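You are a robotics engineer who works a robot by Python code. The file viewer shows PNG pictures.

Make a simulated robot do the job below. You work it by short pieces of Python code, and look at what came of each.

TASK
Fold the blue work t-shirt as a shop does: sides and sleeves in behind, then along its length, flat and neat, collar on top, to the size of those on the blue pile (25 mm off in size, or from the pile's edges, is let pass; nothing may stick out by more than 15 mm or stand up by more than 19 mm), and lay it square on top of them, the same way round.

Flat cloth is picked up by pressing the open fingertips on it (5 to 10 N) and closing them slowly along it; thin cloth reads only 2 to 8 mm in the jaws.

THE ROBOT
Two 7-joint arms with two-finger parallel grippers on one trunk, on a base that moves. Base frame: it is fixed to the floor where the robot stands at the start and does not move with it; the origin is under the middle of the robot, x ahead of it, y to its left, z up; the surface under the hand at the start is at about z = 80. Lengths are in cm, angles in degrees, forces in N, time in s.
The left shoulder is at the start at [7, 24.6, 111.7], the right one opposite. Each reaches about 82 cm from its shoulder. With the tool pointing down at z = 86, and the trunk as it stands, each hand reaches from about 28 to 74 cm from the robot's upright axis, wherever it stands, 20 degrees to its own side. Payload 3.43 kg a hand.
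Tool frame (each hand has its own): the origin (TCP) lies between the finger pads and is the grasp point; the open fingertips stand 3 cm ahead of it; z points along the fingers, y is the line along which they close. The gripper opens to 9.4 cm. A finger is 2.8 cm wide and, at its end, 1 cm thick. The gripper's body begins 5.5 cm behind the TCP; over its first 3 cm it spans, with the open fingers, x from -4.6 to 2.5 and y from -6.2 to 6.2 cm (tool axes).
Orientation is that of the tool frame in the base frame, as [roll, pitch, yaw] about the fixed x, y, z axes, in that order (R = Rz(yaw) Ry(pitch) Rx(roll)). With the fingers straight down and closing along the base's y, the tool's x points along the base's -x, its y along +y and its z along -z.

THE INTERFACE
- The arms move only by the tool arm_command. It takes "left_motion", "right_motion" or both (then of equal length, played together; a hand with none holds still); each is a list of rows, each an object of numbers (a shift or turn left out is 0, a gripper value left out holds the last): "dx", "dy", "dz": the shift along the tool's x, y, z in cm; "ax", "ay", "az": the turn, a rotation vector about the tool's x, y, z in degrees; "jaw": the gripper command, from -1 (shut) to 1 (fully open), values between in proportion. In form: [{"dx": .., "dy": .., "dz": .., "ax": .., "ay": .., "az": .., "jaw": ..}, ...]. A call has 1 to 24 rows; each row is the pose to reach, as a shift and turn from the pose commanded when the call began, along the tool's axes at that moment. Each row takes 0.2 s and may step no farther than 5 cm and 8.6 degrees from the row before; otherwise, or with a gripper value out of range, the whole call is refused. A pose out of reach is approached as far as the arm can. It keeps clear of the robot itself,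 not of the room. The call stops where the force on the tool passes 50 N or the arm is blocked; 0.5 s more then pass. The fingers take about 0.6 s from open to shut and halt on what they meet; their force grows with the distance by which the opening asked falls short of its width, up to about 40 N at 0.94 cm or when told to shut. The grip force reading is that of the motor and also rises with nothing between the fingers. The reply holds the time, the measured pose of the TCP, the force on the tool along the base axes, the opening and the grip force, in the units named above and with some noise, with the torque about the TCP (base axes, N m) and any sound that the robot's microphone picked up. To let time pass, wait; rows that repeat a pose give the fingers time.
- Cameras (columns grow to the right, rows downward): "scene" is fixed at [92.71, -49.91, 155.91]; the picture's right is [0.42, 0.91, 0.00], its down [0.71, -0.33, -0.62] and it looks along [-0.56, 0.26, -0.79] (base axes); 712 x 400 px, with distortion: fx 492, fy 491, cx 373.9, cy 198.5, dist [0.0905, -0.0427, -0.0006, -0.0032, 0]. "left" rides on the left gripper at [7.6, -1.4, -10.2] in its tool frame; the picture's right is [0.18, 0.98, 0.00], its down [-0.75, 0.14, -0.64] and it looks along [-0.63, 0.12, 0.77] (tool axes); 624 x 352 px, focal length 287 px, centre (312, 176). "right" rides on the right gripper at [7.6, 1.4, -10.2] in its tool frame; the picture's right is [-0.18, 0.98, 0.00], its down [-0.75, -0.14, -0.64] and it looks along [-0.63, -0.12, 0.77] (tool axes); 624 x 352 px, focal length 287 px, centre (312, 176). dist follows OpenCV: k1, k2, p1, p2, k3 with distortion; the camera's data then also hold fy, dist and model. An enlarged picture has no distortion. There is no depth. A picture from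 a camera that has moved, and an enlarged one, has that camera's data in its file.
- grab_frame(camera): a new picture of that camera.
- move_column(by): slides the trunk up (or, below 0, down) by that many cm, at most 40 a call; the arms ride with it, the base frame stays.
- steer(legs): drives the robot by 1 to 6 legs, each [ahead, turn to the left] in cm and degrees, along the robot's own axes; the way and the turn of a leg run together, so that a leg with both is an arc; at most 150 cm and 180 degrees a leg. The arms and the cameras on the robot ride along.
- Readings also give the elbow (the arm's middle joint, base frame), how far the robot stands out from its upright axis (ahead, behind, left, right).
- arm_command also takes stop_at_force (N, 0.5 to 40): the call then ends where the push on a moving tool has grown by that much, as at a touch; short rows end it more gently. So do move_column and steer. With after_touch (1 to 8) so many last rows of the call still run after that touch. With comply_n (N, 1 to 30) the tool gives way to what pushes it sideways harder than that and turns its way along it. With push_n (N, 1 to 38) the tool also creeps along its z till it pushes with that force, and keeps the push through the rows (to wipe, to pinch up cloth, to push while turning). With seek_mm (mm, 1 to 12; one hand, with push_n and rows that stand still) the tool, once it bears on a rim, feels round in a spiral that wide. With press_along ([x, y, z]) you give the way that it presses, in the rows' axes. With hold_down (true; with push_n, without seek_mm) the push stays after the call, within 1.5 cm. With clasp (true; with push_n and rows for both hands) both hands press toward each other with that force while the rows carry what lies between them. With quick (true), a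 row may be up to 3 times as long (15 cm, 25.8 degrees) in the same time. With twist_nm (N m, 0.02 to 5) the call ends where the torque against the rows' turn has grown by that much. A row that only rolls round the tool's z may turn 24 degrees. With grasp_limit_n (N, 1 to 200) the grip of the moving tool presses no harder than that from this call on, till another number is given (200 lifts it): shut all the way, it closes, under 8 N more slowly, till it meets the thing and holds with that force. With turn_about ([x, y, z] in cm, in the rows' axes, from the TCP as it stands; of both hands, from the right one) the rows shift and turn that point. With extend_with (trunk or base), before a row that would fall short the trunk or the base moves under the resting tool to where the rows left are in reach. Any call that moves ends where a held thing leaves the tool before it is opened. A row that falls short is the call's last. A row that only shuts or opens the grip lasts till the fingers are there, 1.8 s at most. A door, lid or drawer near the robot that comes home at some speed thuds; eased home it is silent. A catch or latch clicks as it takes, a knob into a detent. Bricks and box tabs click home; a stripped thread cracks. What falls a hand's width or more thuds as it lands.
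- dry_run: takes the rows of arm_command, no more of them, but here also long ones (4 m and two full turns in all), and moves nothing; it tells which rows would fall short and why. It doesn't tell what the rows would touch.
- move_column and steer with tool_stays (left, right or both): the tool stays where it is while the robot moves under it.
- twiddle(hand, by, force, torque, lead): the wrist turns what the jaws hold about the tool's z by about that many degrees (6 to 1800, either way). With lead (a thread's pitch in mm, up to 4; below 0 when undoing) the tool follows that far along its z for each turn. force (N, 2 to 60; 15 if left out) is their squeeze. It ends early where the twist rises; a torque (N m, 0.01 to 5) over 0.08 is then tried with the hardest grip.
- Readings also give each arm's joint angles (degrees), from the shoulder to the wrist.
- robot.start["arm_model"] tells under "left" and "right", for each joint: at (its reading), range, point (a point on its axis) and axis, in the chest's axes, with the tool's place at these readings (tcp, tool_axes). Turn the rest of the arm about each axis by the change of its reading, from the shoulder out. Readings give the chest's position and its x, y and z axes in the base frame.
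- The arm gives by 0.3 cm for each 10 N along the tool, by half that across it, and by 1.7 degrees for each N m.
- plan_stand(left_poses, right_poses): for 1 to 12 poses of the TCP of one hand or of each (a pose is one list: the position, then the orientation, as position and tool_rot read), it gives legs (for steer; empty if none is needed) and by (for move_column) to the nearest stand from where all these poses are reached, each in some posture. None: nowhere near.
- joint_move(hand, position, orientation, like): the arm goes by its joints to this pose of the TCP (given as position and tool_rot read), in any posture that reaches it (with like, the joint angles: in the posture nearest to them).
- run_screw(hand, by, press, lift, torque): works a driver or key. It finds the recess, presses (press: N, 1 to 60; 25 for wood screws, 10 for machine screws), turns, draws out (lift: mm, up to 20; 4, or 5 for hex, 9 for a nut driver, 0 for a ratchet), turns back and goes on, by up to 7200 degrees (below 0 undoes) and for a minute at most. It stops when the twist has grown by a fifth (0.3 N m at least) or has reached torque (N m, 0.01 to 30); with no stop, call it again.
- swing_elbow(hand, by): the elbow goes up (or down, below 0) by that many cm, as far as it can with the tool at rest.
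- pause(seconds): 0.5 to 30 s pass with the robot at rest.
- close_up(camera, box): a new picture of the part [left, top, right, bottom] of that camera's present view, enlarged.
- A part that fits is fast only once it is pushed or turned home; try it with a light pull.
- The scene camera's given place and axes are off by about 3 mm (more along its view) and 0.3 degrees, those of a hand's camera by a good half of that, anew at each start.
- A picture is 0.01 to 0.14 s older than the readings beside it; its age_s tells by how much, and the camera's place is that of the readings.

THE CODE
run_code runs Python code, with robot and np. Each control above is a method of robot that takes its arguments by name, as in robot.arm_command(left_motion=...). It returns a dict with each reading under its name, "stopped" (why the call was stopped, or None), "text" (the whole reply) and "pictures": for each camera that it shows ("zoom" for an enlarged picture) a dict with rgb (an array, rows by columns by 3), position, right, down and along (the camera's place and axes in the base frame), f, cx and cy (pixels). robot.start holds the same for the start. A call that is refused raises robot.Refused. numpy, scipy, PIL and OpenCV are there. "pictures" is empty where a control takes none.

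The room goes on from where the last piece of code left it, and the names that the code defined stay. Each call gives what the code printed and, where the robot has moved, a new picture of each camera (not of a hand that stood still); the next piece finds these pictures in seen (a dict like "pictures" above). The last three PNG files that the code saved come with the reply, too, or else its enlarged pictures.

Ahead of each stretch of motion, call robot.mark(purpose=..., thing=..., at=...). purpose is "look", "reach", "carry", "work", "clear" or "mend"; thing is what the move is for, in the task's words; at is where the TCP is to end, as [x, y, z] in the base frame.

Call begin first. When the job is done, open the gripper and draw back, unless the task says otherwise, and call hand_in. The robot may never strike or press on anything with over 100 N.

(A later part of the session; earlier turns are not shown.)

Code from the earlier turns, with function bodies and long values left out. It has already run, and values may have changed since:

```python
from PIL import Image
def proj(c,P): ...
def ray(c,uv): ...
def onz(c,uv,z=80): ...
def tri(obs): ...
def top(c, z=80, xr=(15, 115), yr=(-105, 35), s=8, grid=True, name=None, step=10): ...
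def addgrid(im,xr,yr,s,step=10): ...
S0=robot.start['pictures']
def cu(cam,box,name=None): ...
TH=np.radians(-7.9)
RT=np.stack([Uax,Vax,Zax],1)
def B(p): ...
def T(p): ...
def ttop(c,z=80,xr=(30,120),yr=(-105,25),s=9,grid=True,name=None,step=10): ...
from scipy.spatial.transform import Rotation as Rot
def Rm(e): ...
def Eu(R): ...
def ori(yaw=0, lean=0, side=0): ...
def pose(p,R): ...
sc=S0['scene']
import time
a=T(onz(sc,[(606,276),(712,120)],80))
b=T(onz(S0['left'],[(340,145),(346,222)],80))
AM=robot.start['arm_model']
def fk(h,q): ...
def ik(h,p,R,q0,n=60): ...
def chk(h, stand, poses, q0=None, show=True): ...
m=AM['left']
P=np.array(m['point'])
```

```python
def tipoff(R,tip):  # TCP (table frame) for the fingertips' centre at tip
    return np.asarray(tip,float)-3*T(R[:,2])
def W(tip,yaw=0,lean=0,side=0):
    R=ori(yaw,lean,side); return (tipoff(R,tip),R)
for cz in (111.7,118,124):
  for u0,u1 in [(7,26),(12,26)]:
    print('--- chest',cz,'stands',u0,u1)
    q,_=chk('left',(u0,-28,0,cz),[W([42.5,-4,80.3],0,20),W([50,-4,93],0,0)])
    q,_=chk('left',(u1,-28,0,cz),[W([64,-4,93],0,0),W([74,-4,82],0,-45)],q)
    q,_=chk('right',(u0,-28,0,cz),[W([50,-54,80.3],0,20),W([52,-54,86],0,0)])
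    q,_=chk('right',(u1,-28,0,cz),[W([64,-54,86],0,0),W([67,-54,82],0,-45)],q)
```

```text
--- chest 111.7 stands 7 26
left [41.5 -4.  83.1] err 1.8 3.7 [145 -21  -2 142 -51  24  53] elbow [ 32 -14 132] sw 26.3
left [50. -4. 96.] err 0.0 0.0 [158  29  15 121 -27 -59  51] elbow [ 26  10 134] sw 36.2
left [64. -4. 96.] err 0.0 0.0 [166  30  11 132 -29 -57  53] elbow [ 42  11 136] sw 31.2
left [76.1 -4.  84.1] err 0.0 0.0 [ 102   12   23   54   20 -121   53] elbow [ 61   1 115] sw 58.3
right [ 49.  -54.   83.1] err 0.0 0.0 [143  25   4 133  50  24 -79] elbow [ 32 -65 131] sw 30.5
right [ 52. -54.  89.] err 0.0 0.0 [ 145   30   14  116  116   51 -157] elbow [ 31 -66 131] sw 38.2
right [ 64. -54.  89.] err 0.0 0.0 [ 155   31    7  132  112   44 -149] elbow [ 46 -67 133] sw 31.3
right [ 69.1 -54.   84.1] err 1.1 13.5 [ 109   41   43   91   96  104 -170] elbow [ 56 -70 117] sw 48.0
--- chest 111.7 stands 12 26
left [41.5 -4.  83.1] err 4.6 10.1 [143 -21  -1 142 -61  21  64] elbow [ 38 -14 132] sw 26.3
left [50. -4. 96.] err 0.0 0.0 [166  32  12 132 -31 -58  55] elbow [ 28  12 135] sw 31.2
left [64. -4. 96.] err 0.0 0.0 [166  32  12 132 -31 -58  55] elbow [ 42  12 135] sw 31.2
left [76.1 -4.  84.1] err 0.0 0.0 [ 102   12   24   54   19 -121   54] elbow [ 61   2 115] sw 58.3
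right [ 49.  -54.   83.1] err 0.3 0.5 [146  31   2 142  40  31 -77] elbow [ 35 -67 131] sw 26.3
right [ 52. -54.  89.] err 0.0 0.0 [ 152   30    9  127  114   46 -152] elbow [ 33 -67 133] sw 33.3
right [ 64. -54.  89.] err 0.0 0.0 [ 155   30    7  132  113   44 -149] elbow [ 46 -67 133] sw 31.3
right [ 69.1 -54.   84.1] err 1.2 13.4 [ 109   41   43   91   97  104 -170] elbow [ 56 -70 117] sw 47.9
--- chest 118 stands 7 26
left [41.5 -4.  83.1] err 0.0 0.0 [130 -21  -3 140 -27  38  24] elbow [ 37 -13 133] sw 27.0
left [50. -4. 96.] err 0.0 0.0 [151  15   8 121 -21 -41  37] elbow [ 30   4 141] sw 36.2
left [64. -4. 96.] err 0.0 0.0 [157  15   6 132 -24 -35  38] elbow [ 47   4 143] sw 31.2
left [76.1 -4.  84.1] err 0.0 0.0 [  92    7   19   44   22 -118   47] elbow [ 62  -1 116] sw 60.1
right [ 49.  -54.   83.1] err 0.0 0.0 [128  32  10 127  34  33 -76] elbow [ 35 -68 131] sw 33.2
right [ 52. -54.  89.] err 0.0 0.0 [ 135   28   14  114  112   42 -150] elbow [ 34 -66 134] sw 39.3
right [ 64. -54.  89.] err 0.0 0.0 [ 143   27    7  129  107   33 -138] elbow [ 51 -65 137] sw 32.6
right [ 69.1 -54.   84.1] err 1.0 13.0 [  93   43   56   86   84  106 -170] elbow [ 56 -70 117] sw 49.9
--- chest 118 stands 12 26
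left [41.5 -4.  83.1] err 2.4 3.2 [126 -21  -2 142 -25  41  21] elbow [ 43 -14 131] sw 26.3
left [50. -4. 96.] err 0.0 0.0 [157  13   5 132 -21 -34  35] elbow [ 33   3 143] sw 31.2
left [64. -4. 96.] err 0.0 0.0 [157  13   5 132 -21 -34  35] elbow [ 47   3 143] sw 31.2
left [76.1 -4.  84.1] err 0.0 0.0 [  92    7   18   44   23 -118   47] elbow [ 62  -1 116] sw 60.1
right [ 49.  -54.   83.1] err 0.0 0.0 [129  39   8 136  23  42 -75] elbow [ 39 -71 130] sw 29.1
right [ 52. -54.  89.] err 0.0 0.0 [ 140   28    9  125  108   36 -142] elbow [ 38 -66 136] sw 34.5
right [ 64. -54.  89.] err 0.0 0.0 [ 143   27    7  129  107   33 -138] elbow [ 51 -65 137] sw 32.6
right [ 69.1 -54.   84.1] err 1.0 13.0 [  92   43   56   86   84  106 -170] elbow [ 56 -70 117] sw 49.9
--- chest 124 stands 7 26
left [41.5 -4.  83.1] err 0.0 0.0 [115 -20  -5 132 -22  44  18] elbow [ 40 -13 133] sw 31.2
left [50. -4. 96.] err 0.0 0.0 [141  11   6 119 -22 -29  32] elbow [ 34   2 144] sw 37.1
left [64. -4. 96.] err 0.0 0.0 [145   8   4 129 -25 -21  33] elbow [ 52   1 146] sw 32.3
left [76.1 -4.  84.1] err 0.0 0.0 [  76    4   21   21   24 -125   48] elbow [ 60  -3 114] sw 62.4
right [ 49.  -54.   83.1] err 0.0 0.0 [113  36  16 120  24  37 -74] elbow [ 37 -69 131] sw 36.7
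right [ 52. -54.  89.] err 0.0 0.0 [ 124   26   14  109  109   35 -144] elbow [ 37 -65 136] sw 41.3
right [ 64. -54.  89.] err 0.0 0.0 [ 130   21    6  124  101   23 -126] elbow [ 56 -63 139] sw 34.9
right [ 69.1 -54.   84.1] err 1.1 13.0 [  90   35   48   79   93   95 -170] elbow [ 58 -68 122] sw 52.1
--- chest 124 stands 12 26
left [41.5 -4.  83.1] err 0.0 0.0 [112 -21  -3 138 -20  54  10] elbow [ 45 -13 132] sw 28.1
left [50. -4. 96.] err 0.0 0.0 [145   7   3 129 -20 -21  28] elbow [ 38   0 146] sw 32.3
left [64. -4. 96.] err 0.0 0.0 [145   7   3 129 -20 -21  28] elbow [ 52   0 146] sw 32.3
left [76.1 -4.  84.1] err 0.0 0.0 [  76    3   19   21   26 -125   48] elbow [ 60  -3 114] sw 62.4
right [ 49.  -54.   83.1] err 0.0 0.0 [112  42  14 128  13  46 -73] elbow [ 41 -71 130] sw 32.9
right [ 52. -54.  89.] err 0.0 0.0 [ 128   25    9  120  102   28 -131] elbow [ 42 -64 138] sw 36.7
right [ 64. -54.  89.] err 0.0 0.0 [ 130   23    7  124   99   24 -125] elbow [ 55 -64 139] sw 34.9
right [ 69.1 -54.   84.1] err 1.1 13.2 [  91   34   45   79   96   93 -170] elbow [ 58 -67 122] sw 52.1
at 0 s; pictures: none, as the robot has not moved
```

```python
from scipy.spatial.transform import Slerp
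from scipy.interpolate import PchipInterpolator
ST={'r':robot.start}
def upd(r):
    if 'left_position' in r: ST['r']=r
    return r
def cur(h):
    r=ST['r']; return T(r[h+'_position']), Rm(r[h+'_tool_rot'])
def tip(h):
    p,R=cur(h); return p+3*T(R[:,2])
def stand():
    r=ST['r']; c=T(r['chest position']); ax=np.array(r['chest axes'])[0]
    return (c[0],c[1],np.degrees(np.arctan2(ax[1],ax[0])-TH),c[2])
def jaw(g): return float(np.clip(g/9.4*2-1,-1,1))
def row(p0,R0,p,R,g=None):
    d=R0.T@B(np.asarray(p)-p0); a=Rot.from_matrix(R0.T@R).as_rotvec(degrees=True)
    o=dict(dx=float(d[0]),dy=float(d[1]),dz=float(d[2]),ax=float(a[0]),ay=float(a[1]),az=float(a[2]))
    if g is not None: o['jaw']=jaw(g)
    return o
def path(h,wps,n,ts=None,gaps=None,ease=True):
    # smooth path from the present pose through the waypoints (pos,R); n rows
    p0,R0=cur(h); P=np.array([p0]+[w[0] for w in wps]); Rs=Rot.from_matrix(np.array([R0]+[w[1] for w in wps]))
    if ts is None:
        d=np.linalg.norm(np.diff(P,axis=0),axis=1); a=np.degrees((Rs[:-1].inv()*Rs[1:]).magnitude())
        ts=np.r_[0,np.cumsum(np.maximum(np.maximum(d/5,a/8.6),1e-3))]
    else: ts=np.r_[0,ts]
    ts=ts/ts[-1]; s=np.arange(1,n+1)/n
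    if ease: s=0.6*s+0.4*(3*s*s-2*s**3)
    s=np.clip(s,0,1)
    Pi=PchipInterpolator(ts,P)(s); Ri=Slerp(ts,Rs)(s).as_matrix()
    G=[None]*n if gaps is None else np.interp(s,ts,[ST['r'][h+'_finger_gap']]+list(gaps))
    return [(Pi[i],Ri[i],G[i]) for i in range(n)]
def rows(h,pl):
    p0,R0=cur(h); return [row(p0,R0,*x) for x in pl]
def rep(r):
    print('t',r.get('clock'),'stopped',r.get('stopped'),'stand',np.round(stand(),1))
    for h in ('left','right'):
        print(h,'tip',tip(h),'gap',r[h+'_finger_gap'],'grip',r[h+'_gripper_force'],'F',r[h+'_ft_force'],'q',r[h+'_joint angles'])
    known=('left_','right_','clock','trunk travel','robot x','stands out','chest')
    ex=[l for l in r['text'].split('\n') if not l.startswith(known)]
    if ex: print(' | '.join(ex))
def kw(L,Rr):
    k={}
    if L is not None: k['left_motion']=rows('left',L)
    if Rr is not None: k['right_motion']=rows('right',Rr)
    return k
def go(L=None,Rr=None,**k):
    r=upd(robot.arm_command(**kw(L,Rr),**k)); rep(r); return r
def dry(L=None,Rr=None):
    r=robot.dry_run(**kw(L,Rr)); print('DRY',r['text'][:700]); return r
def mark(purpose,thing,p): robot.mark(purpose=purpose,thing=thing,at=[float(x) for x in B(p)])
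tg=B([6,-29,0]); a=np.degrees(np.arctan2(tg[1],tg[0])); d=float(np.hypot(tg[0],tg[1])); print(a,d)
mark('reach','blue work t-shirt, near sleeve and hem corner',[41,-5,83])
r=upd(robot.steer(legs=[[0,float(a)],[d,0],[0,float(-7.9-a)]])); rep(r)
```

```text
-86.21063082456081 29.61418578992169
t 9.3 stopped None stand [  4.7 -29.5  -3.3 111.7]
left tip [ 46.72 -34.6  107.05] gap 9.41 grip 0.0 F [-0.3, 0.2, 0.0] q [151.9, 2.1, 51.1, 91.8, 1.1, -86.2, 79.7]
right tip [ 41.76 -76.18 109.74] gap 9.41 grip 0.1 F [1.0, 0.4, -0.3] q [160.5, -15.1, -48.1, 104.2, 51.6, -89.1, -25.8]
at 9 s; pictures: scene, right, left
```

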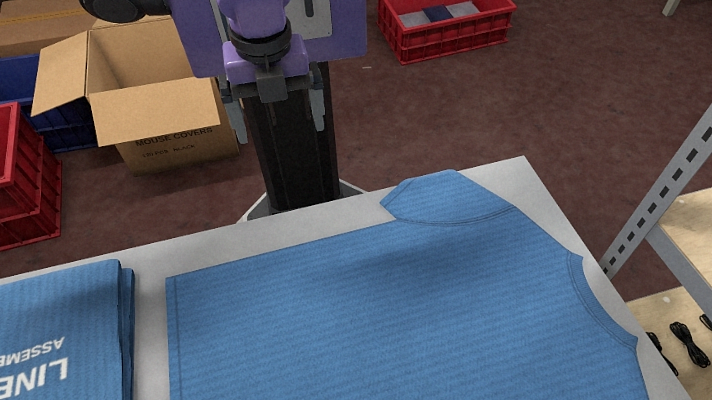

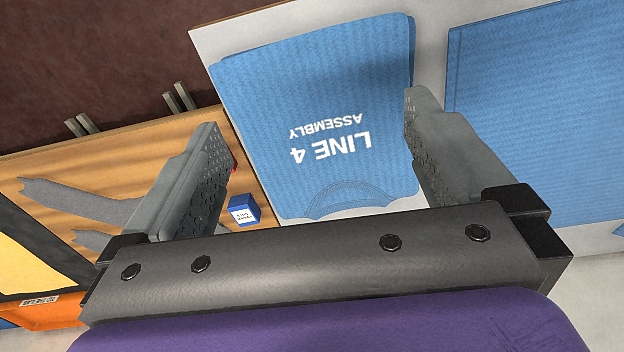

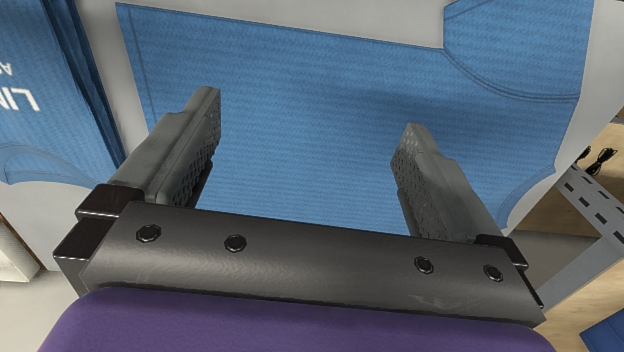

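```python
S1=dict(seen)
c=cu('right',[180,0,460,240],'z_pile_r2')
a=ttop(c,z=83.3,xr=(36,85),yr=(-100,-55),s=14,step=5)
b=ttop(c,z=80,xr=(36,85),yr=(-100,-55),s=14,step=5)
Image.fromarray(np.hstack([a,b])).save('t1.png')
ttop(S1['left'],name='t2.png')
```

```text
at 9 s; pictures: z_pile_r2.png, t1.png, t2.png
```

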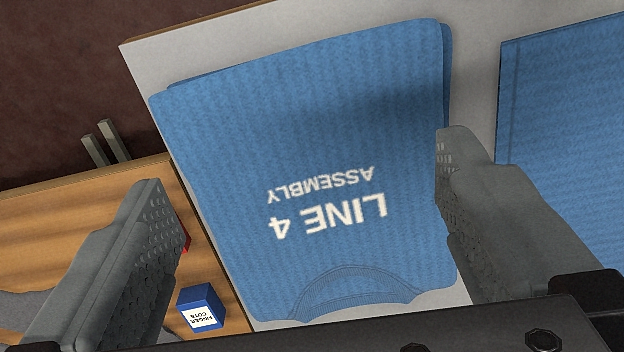

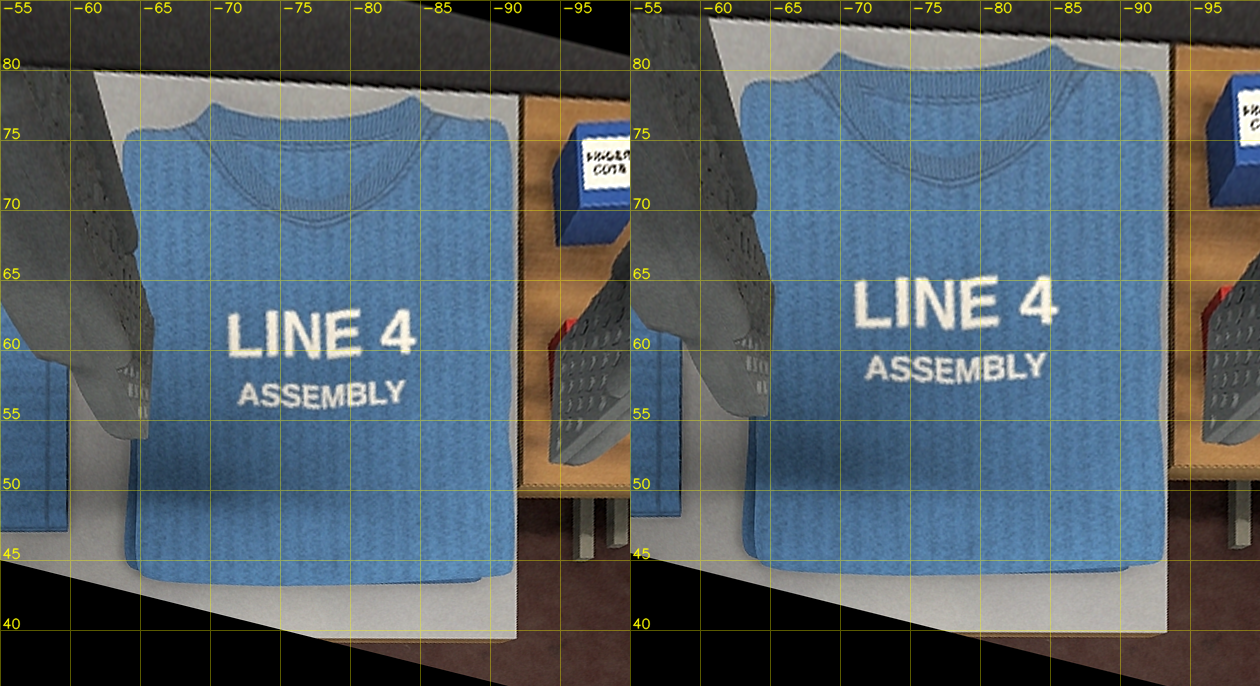

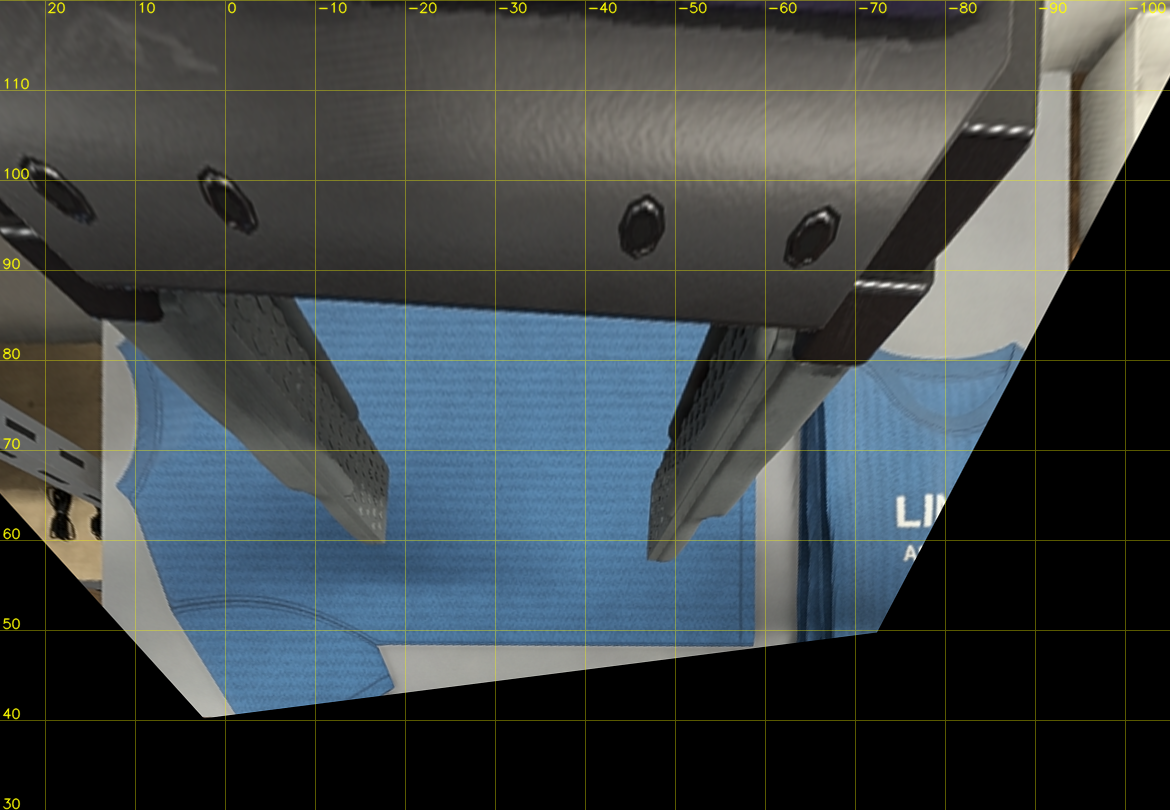

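```python
L=path('left',[W([42,-9,90],0,0),W([41.1,-6,81.3],0,0)],13,gaps=[5.5,5.0])
Rr=path('right',[W([48.5,-57,90],0,12),W([50.1,-54.7,81.6],0,15)],13,gaps=[5,4.5])
r=dry(L,Rr)
```

```text
DRY every row is in reach
at 9 s; pictures: scene
```

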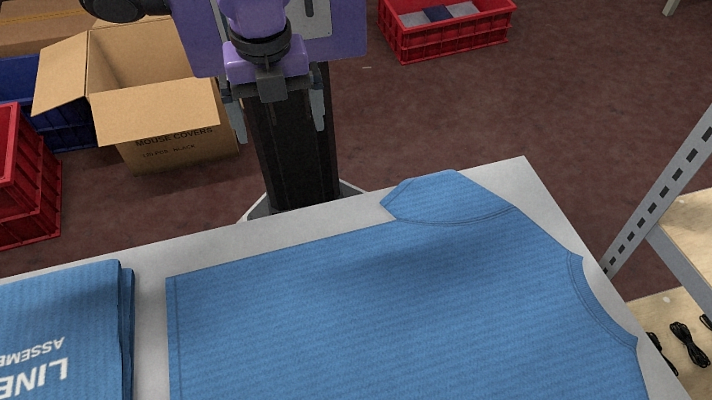

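```python
mark('reach','blue work t-shirt, near sleeve and hem corner',[41.1,-6,83.3])
r=go(L,Rr)
```

```text
t 12.6 stopped None stand [  4.6 -29.5  -3.3 111.7]
left tip [41.12 -5.96 81.3 ] gap 5.07 grip 0.0 F [-0.1, 0.3, 0.1] q [147.0, 38.4, 8.8, 135.8, -66.7, -43.7, 74.9]
right tip [ 50.06 -54.7   81.57] gap 4.6 grip 0.1 F [0.9, -1.1, 0.8] q [143.4, -6.0, 0.7, 122.8, 38.8, -7.5, -32.8]
left joints allow a turn about the tool's z of: [260.0, -210.0] | right joints allow a turn about the tool's z of: [80.0, -250.0]
at 13 s; pictures: scene, right, left
```

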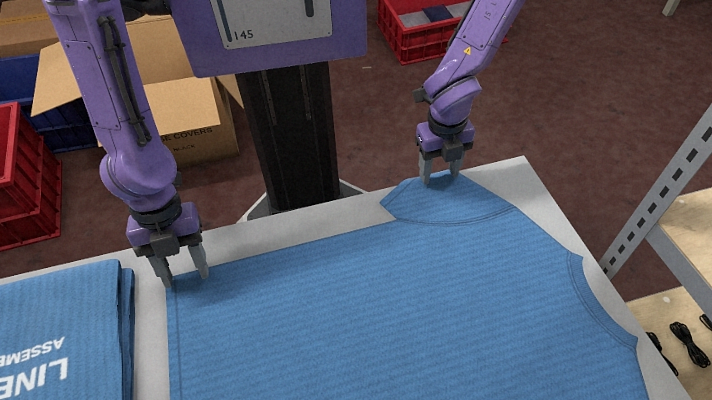

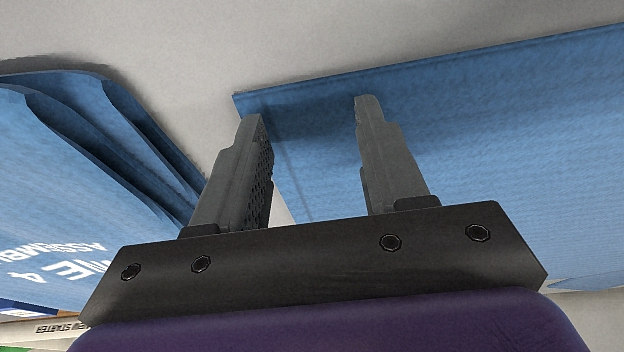

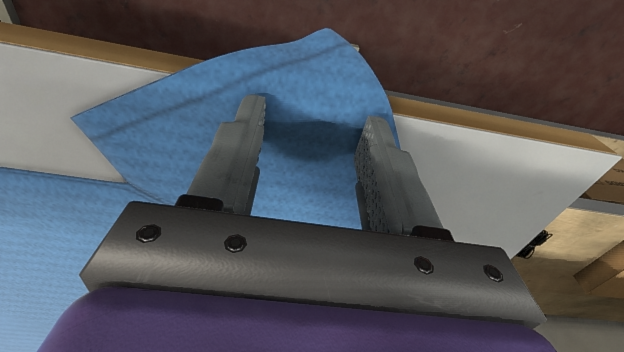

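```python
def still(h,n,g=None):
    p,R=cur(h); return [(p,R,g)]*n
def closing(h,shift=(0,0,0),n=8,pre=1,post=2):
    p,R=cur(h); g0=ST['r'][h+'_finger_gap']; out=[(p,R,None)]*pre
    for i in range(1,n+1): out.append((p+np.array(shift,float)*i/n,R,g0*(1-i/n)))
    return out+[out[-1]]*post
mark('reach','blue work t-shirt, near sleeve and hem corner',[41.1,-6,83.2])
r=go(still('left',5),still('right',5),push_n=7)
```

```text
t 14.5 stopped None stand [  4.7 -29.5  -3.3 111.7]
left tip [41.11 -5.96 80.35] gap 4.99 grip 0.0 F [0.3, 0.0, 2.1] q [145.0, 37.5, 8.7, 135.3, -68.9, -41.9, 75.9]
right tip [ 50.24 -54.74  80.83] gap 4.6 grip 0.1 F [0.4, -0.6, 1.2] q [141.8, -5.4, 0.9, 122.1, 38.3, -6.4, -33.2]
left joints allow a turn about the tool's z of: [260.0, -210.0] | right joints allow a turn about the tool's z of: [100.0, -250.0]
at 15 s; pictures: scene, right, left
```

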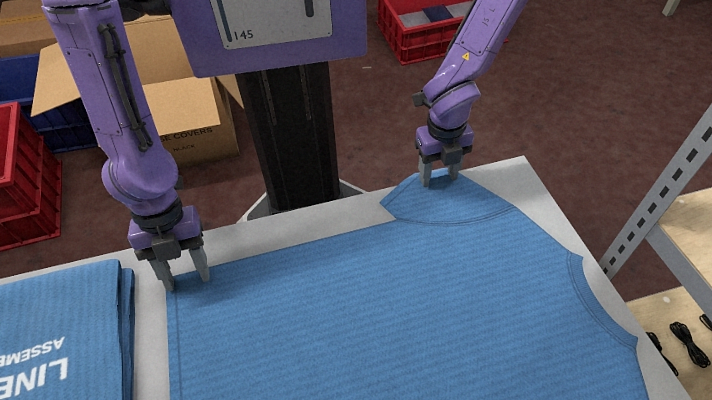

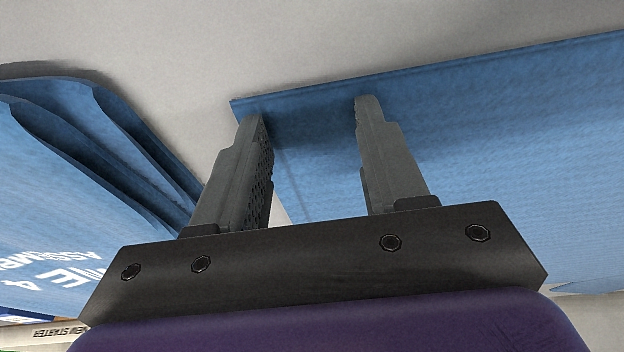

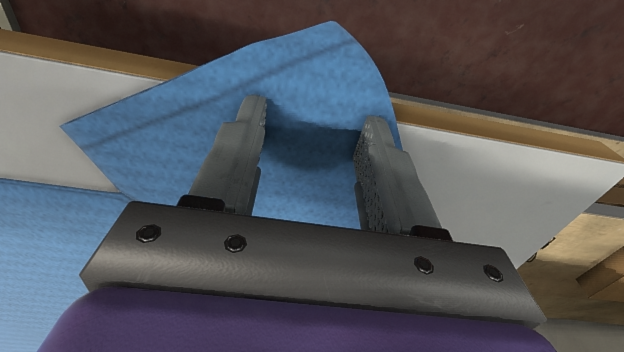

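```python
r=go(closing('left',(0,-0.8,0),n=9,pre=6),closing('right',(0,2.0,0),n=9,pre=6),push_n=7)
```

```text
t 18.9 stopped None stand [  4.6 -29.5  -3.3 111.7]
left tip [41.09 -6.72 80.3 ] gap 0.39 grip 39.8 F [0.1, 1.2, 6.4] q [143.6, 35.7, 10.4, 134.9, -68.2, -41.5, 76.9]
right tip [ 50.47 -52.78  80.53] gap 0.26 grip 40.6 F [-0.1, -2.8, 7.8] q [141.2, -8.5, 2.8, 121.1, 39.5, -6.6, -30.9]
left joints allow a turn about the tool's z of: [260.0, -210.0] | right joints allow a turn about the tool's z of: [80.0, -250.0]
at 19 s; pictures: scene, right, left
```

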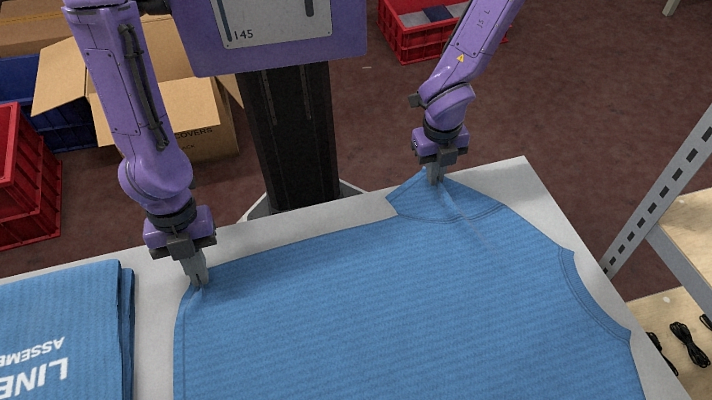

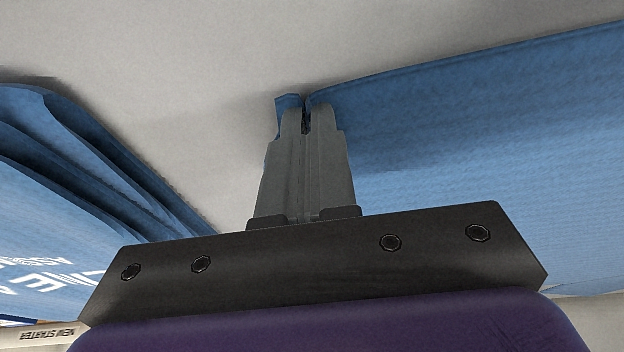

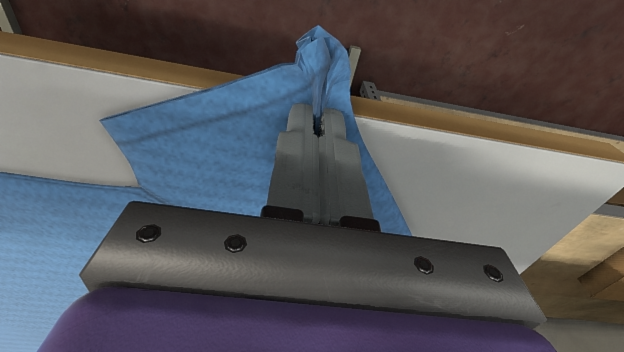

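```python
def snap(name='t1.png',z=80.2,xr=(35,95),yr=(-70,20),s=12,step=5):
    c=robot.grab_frame(camera='scene')['pictures']['scene']
    ttop(c,z=z,xr=xr,yr=yr,s=s,name=name,step=step); return c
c=snap()
c=cu('scene',[370,150,650,350],'z1')
```

```text
at 19 s; pictures: t1.png, z1.png
```

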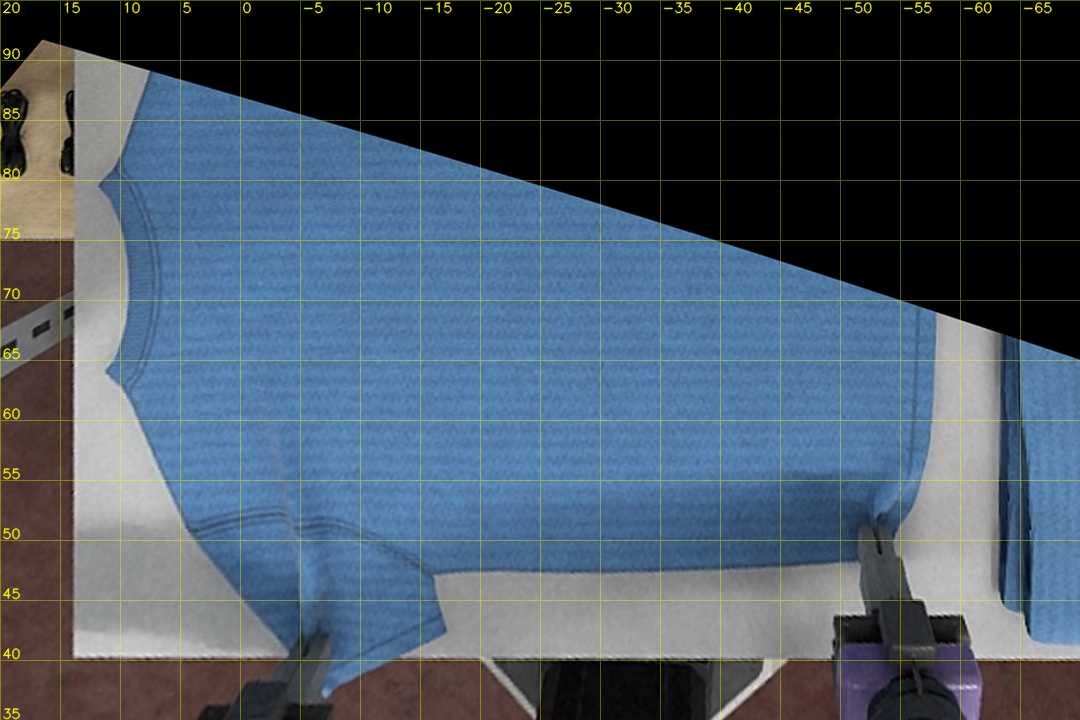

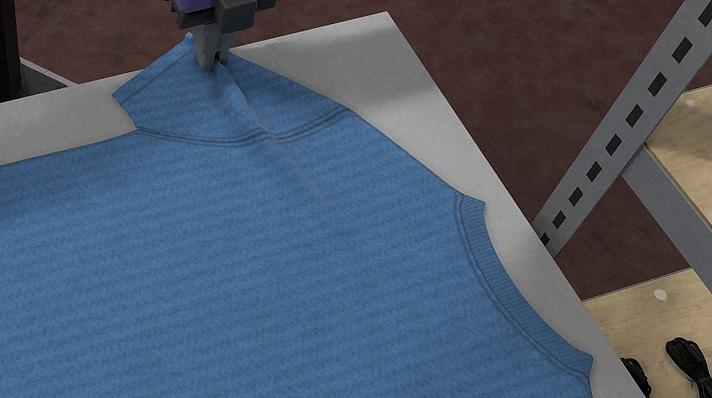

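```python
L=path('left',[W([43.3,-6.7,86.5],0,-3),W([49.5,-6.7,92],0,-12),W([57.5,-6.7,94.2],0,-25)],11,ts=[1,2,3])
Rr=path('right',[W([51.5,-52.8,83.2],0,8),W([54.5,-52.8,85.6],0,-5),W([58.3,-52.8,86.6],0,-20)],11,ts=[1,2,3])
r=dry(L,Rr)
if 'every row' in r['text']:
    mark('work','blue work t-shirt, near side and sleeve',[58.8,-6.7,96.9])
    r=go(L,Rr); c=snap()
```

```text
DRY every row is in reach
t 22.3 stopped None stand [  4.7 -29.5  -3.3 111.6]
left tip [57.47 -6.78 93.94] gap 0.39 grip 40.3 F [-0.5, 1.0, 0.0] q [126.7, 23.0, 27.5, 73.1, 4.1, -107.4, 54.0]
right tip [ 58.3  -52.76  86.36] gap 0.26 grip 39.7 F [-0.3, 0.8, -0.6] q [120.2, -8.1, -2.9, 64.8, 34.1, -90.3, 24.9]
left joints allow a turn about the tool's z of: [280.0, -150.0] | right joints allow a turn about the tool's z of: [150.0, -270.0]
at 23 s; pictures: scene, right, left, t1.png
```

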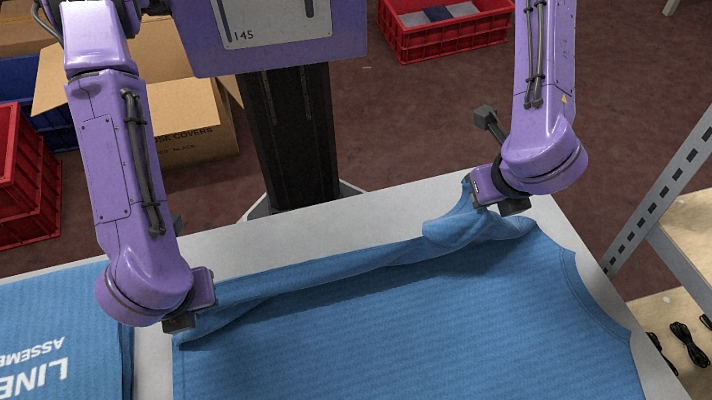

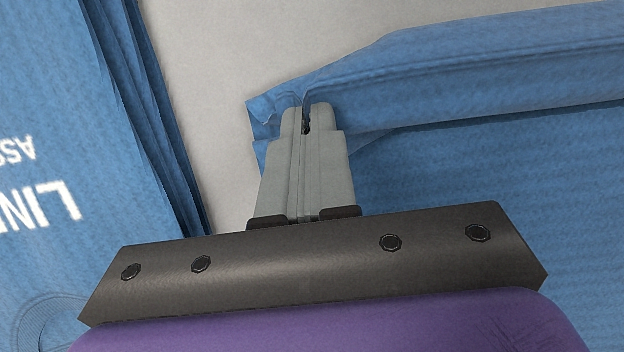

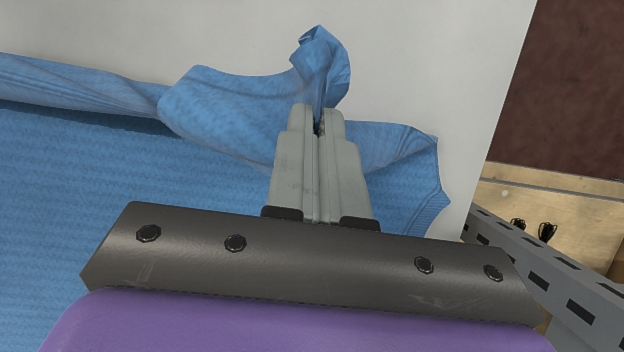

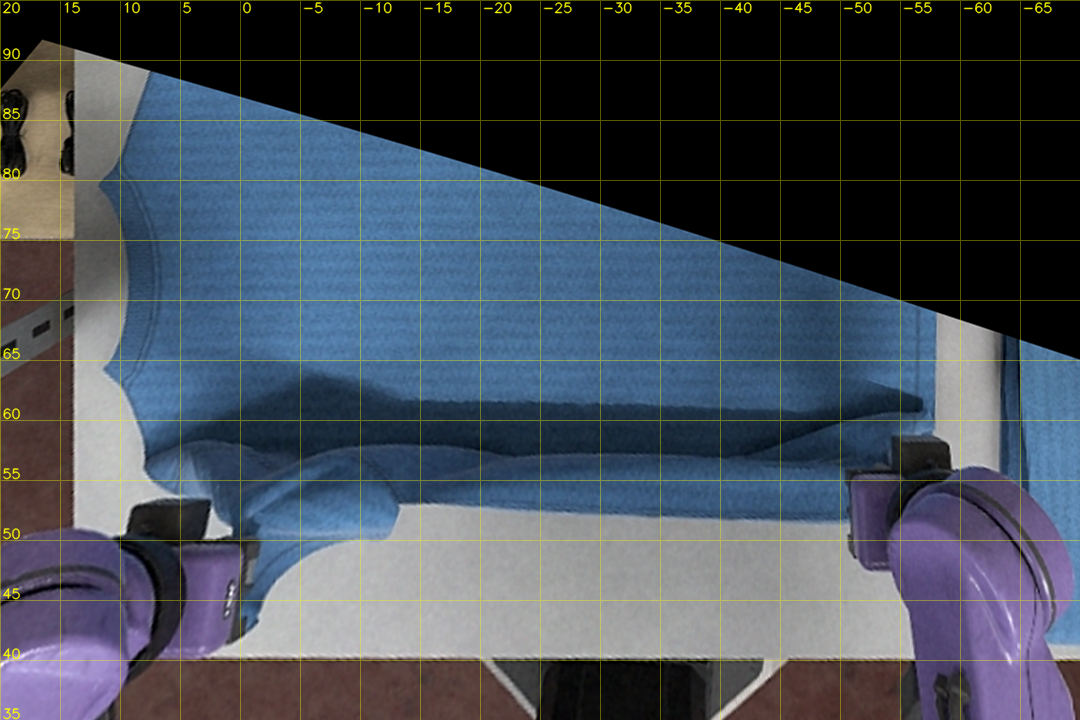

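```python
t0=time.time()
r=upd(robot.steer(legs=[[25,3.3]],tool_stays='both')); rep(r)
print(time.time()-t0)
L=path('left',[W([65,-6.7,91.5],0,-42),W([69.5,-6.7,87],0,-56),W([71,-6.7,84],0,-65)],10,ts=[1,2,3])
Rr=path('right',[W([61,-52.8,86.2],0,-38),W([63.2,-52.8,84.8],0,-54),W([64.3,-52.8,83.6],0,-65)],10,ts=[1,2,3])
r=dry(L,Rr)
```

```text
t 28.2 stopped None stand [ 29.  -30.1   0.2 111.6]
left tip [56.8  -6.56 93.93] gap 0.39 grip 39.4 F [0.1, 0.7, 0.3] q [161.4, 41.7, 17.2, 133.7, -13.5, -86.7, 65.7]
right tip [ 57.75 -52.62  86.36] gap 0.26 grip 39.8 F [0.0, 0.8, -0.4] q [157.0, -10.0, 1.7, 135.0, 27.5, -49.7, 4.8]
148.60076928138733
DRY every row is in reach
at 28 s; pictures: scene, right, left
```

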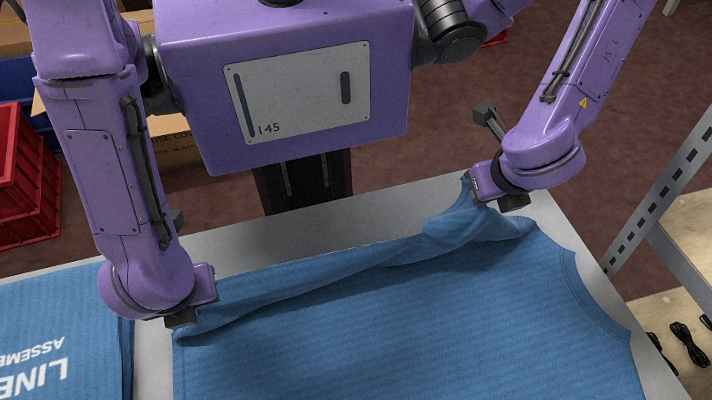

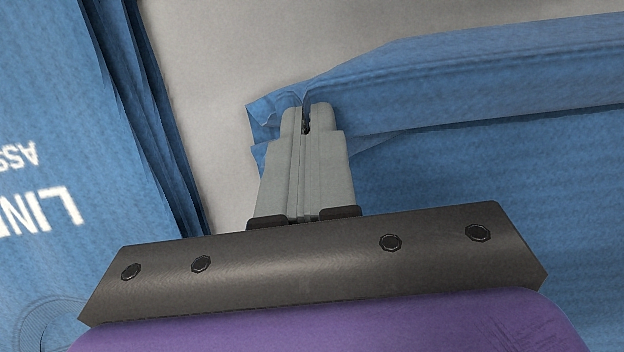

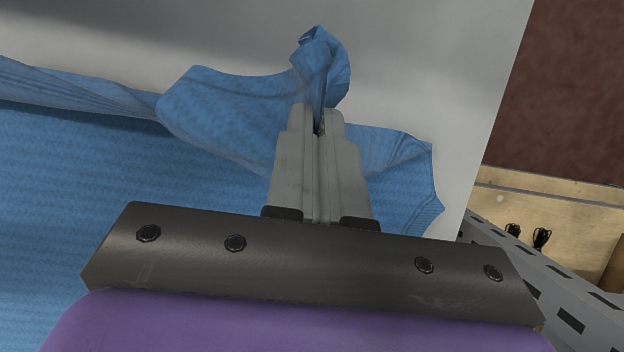

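```python
L=path('left',[W([65,-6.7,91.5],0,-44),W([69.5,-6.7,87],0,-60),W([71,-6.7,84],0,-72)],9,ts=[1,2,3])
Rr=path('right',[W([61,-52.8,86.2],0,-40),W([63.2,-52.8,84.8],0,-58),W([64.3,-52.8,83.8],0,-72)],9,ts=[1,2,3])
r=dry(L,Rr)
if 'every row' in r['text']:
    mark('work','blue work t-shirt, near side and sleeve',[73.9,-6.7,84.9])
    r=go(L,Rr); c=snap()
```

```text
DRY left hand would fall short: row 9 (row 9: joint 6 at its end (1 is at the shoulder); short by 0.4 cm and 1.0 degrees; no clear posture reaches the last pose from here; it does with the base 10.0 cm ahead and 0.0 to the left; it does with the tool turned by [2.0, -11.0, -10.0] degrees about the base axes; with extend_with the robot looks for a place from which the rows are in reach)
at 28 s; pictures: scene
```

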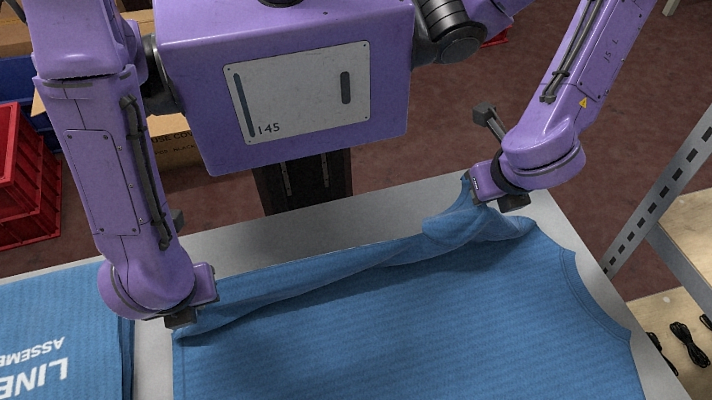

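```python
L=path('left',[W([65,-6.7,91.5],0,-42),W([69.5,-6.7,87],0,-56),W([71,-6.7,84],0,-64)],9,ts=[1,2,3])
Rr=path('right',[W([61,-52.8,86.2],0,-40),W([63.2,-52.8,84.8],0,-58),W([64.3,-52.8,83.8],0,-70)],9,ts=[1,2,3])
mark('work','blue work t-shirt, near side and sleeve',[73.7,-6.7,85.3])
r=go(L,Rr); c=snap()
```

```text
t 30.9 stopped None stand [ 29.  -30.1   0.1 111.7]
left tip [70.99 -6.72 83.98] gap 0.39 grip 40.2 F [-0.1, 2.0, 1.4] q [100.3, 10.7, 21.2, 57.2, 40.0, -143.2, 68.4]
right tip [ 64.28 -52.85  83.83] gap 0.26 grip 40.1 F [-1.2, 2.1, -1.4] q [108.4, -3.6, -1.2, 75.8, 49.9, -128.4, 45.7]
left joints allow a turn about the tool's z of: [270.0, -120.0] | right joints allow a turn about the tool's z of: [130.0, -280.0]
at 31 s; pictures: scene, right, left, t1.png
```

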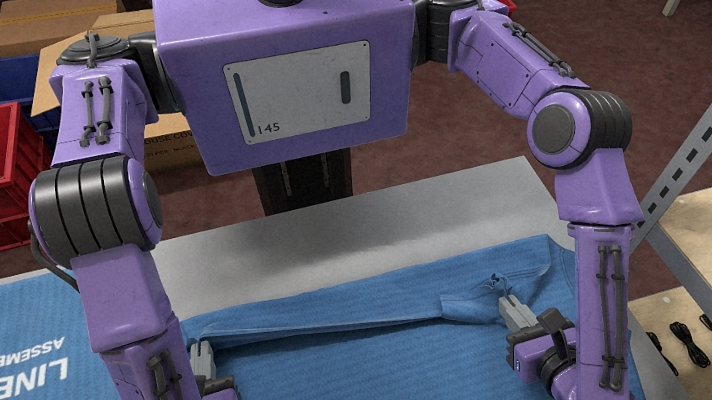

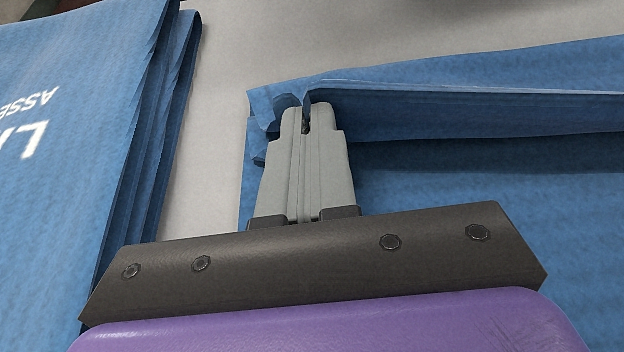

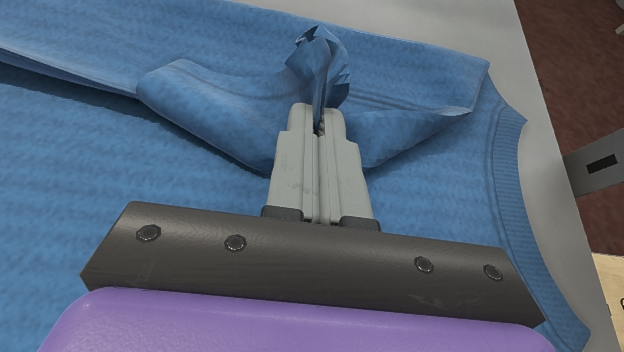

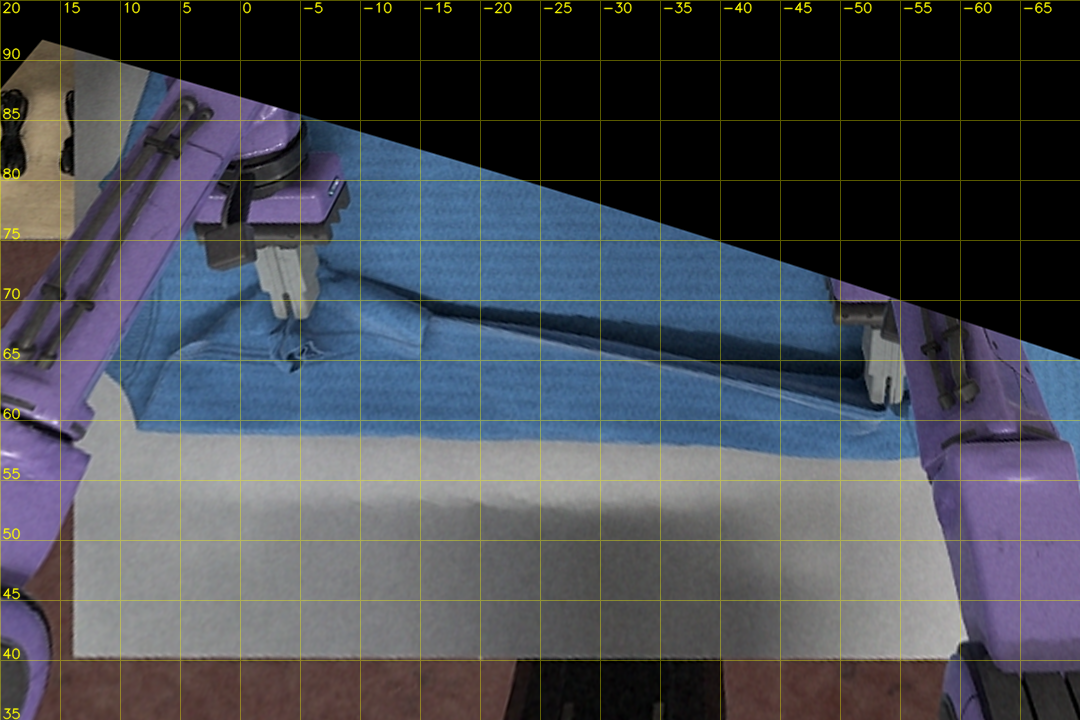

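```python
a=ttop(seen['left'],z=80.5,xr=(50,85),yr=(-25,15),s=15,step=5)
b=ttop(seen['right'],z=80.5,xr=(50,85),yr=(-68,-28),s=15,step=5)
Image.fromarray(np.hstack([a,b])).save('t1.png')
c=cu('scene',[400,220,600,340],'z1')
```

```text
at 31 s; pictures: t1.png, z1.png
```

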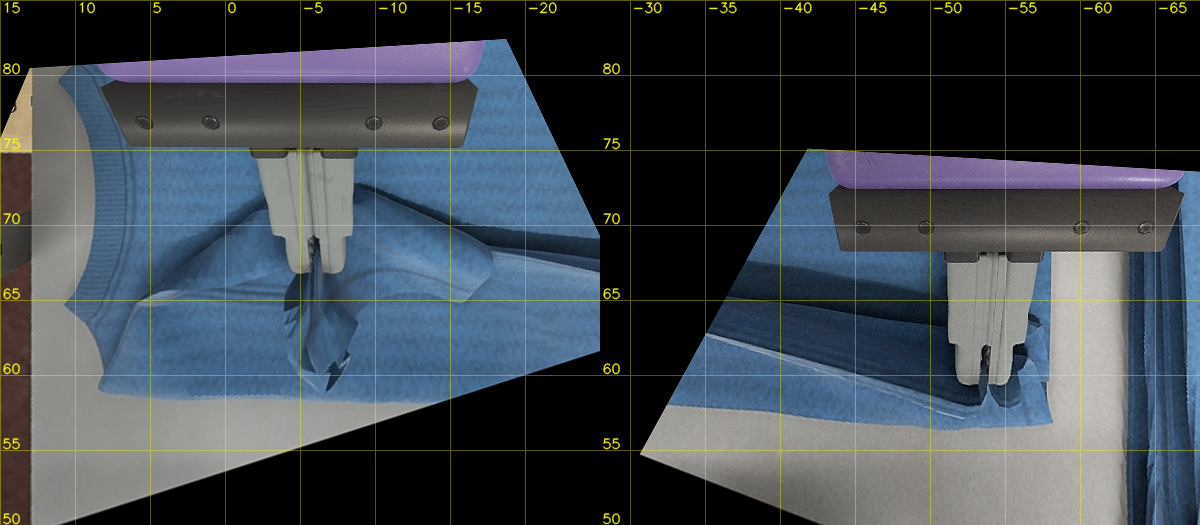

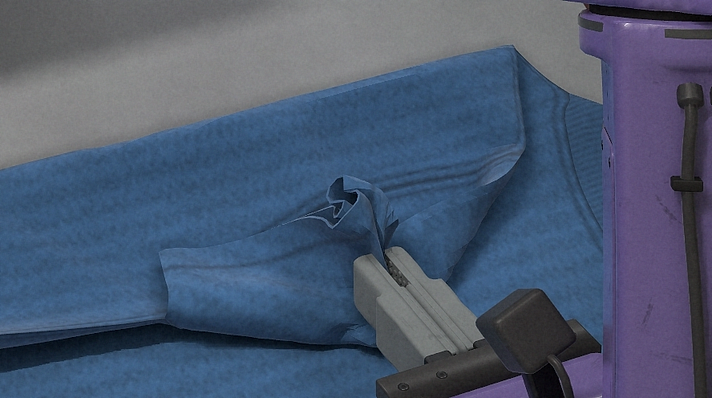

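```python
L=path('left',[W([70.3,-6.7,83.6],0,-64)],4)
Rr=path('right',[W([68.6,-53.1,83.6],0,-70)],4)
r=dry(L,Rr)
if 'every row' in r['text']:
    mark('work','blue work t-shirt, near side',[71.4,-53.1,84.6])
    r=go(L,Rr); c=snap()
```

```text
DRY every row is in reach
t 32.3 stopped None stand [ 29.  -30.1   0.1 111.7]
left tip [70.34 -6.73 83.65] gap 0.39 grip 39.7 F [0.3, 2.5, 1.2] q [100.6, 10.9, 21.2, 59.1, 38.2, -141.4, 67.3]
right tip [ 68.61 -53.1   83.57] gap 0.26 grip 40.2 F [-2.4, 2.5, -2.0] q [101.2, -1.9, -0.1, 60.1, 59.3, -144.2, 58.1]
left joints allow a turn about the tool's z of: [270.0, -120.0] | right joints allow a turn about the tool's z of: [120.0, -270.0]
at 32 s; pictures: scene, right, left, t1.png
```

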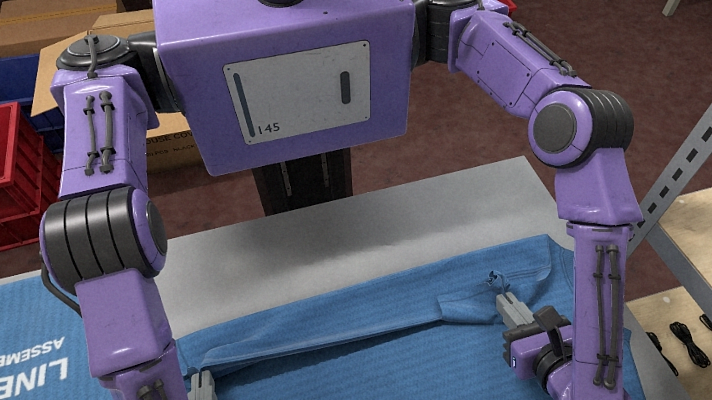

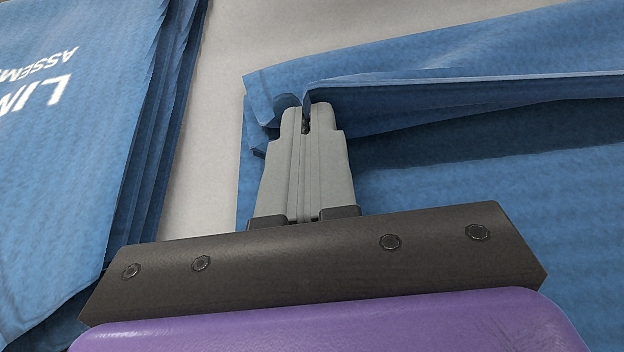

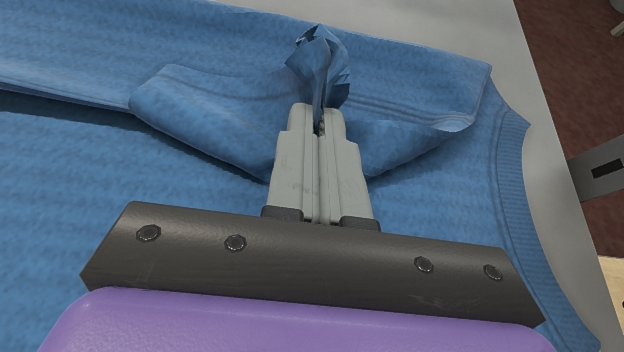

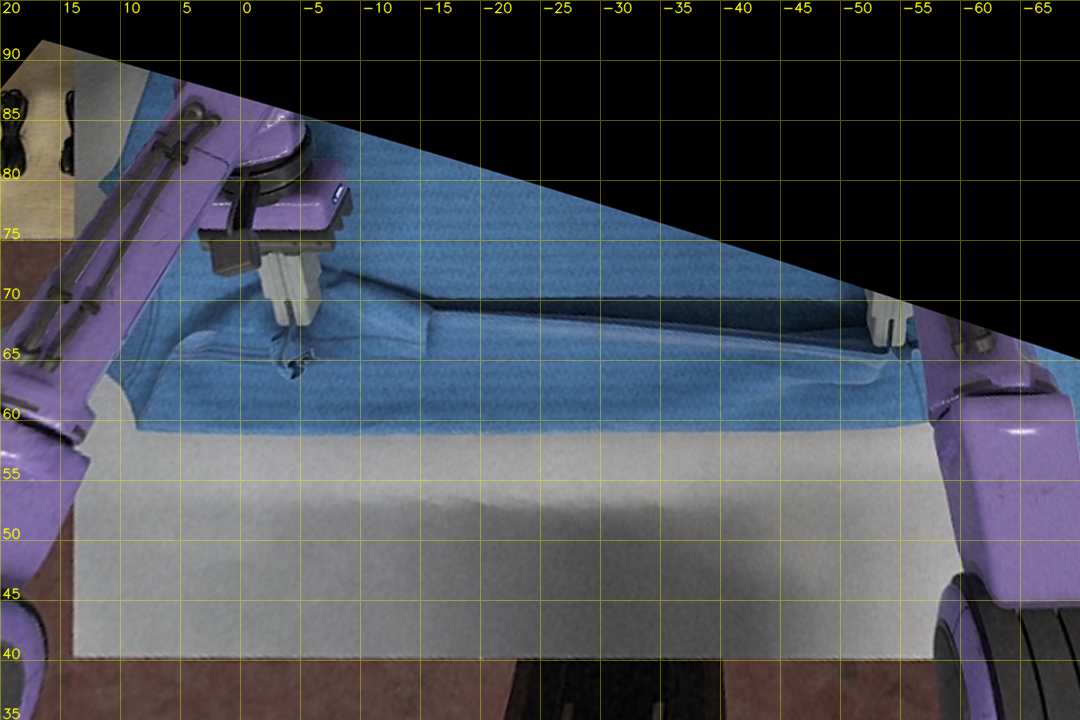

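```python
def opening(h,g,n=3,shift=(0,0,0)):
    p,R=cur(h); return [(p+np.array(shift,float)*i/n,R,g*i/n) for i in range(1,n+1)]
L=opening('left',5.0)+[(p,R,5.0) for p,R,_ in path('left',[W([73.5,-6.7,86],0,-54),W([80,-6.7,94],0,-20)],7)]
Rr=opening('right',4.5,shift=(0,-0.8,0))+[(p+np.array([0,-0.8,0]),R,4.5) for p,R,_ in path('right',[W([72,-53.1,86],0,-58),W([79,-53.1,94],0,-22)],7)]
r=dry(L,Rr)
if 'every row' in r['text']:
    mark('clear','blue work t-shirt, near side and sleeve',[81,-6.7,96.8])
    r=go(L,Rr); c=snap()
```

```text
DRY every row is in reach
t 35.2 stopped None stand [ 29.1 -30.2   0.1 111.7]
left tip [80.03 -6.7  93.93] gap 4.99 grip 0.0 F [-0.3, 0.8, 0.6] q [131.3, 20.6, 26.2, 80.3, -0.2, -97.7, 50.7]
right tip [ 79.08 -53.9   93.9 ] gap 4.47 grip 0.1 F [-0.8, 0.5, -0.6] q [136.6, -6.6, -5.6, 81.2, 36.2, -93.4, 23.8]
left joints allow a turn about the tool's z of: [280.0, -150.0] | right joints allow a turn about the tool's z of: [80.0, -290.0]
at 35 s; pictures: scene, right, left, t1.png
```

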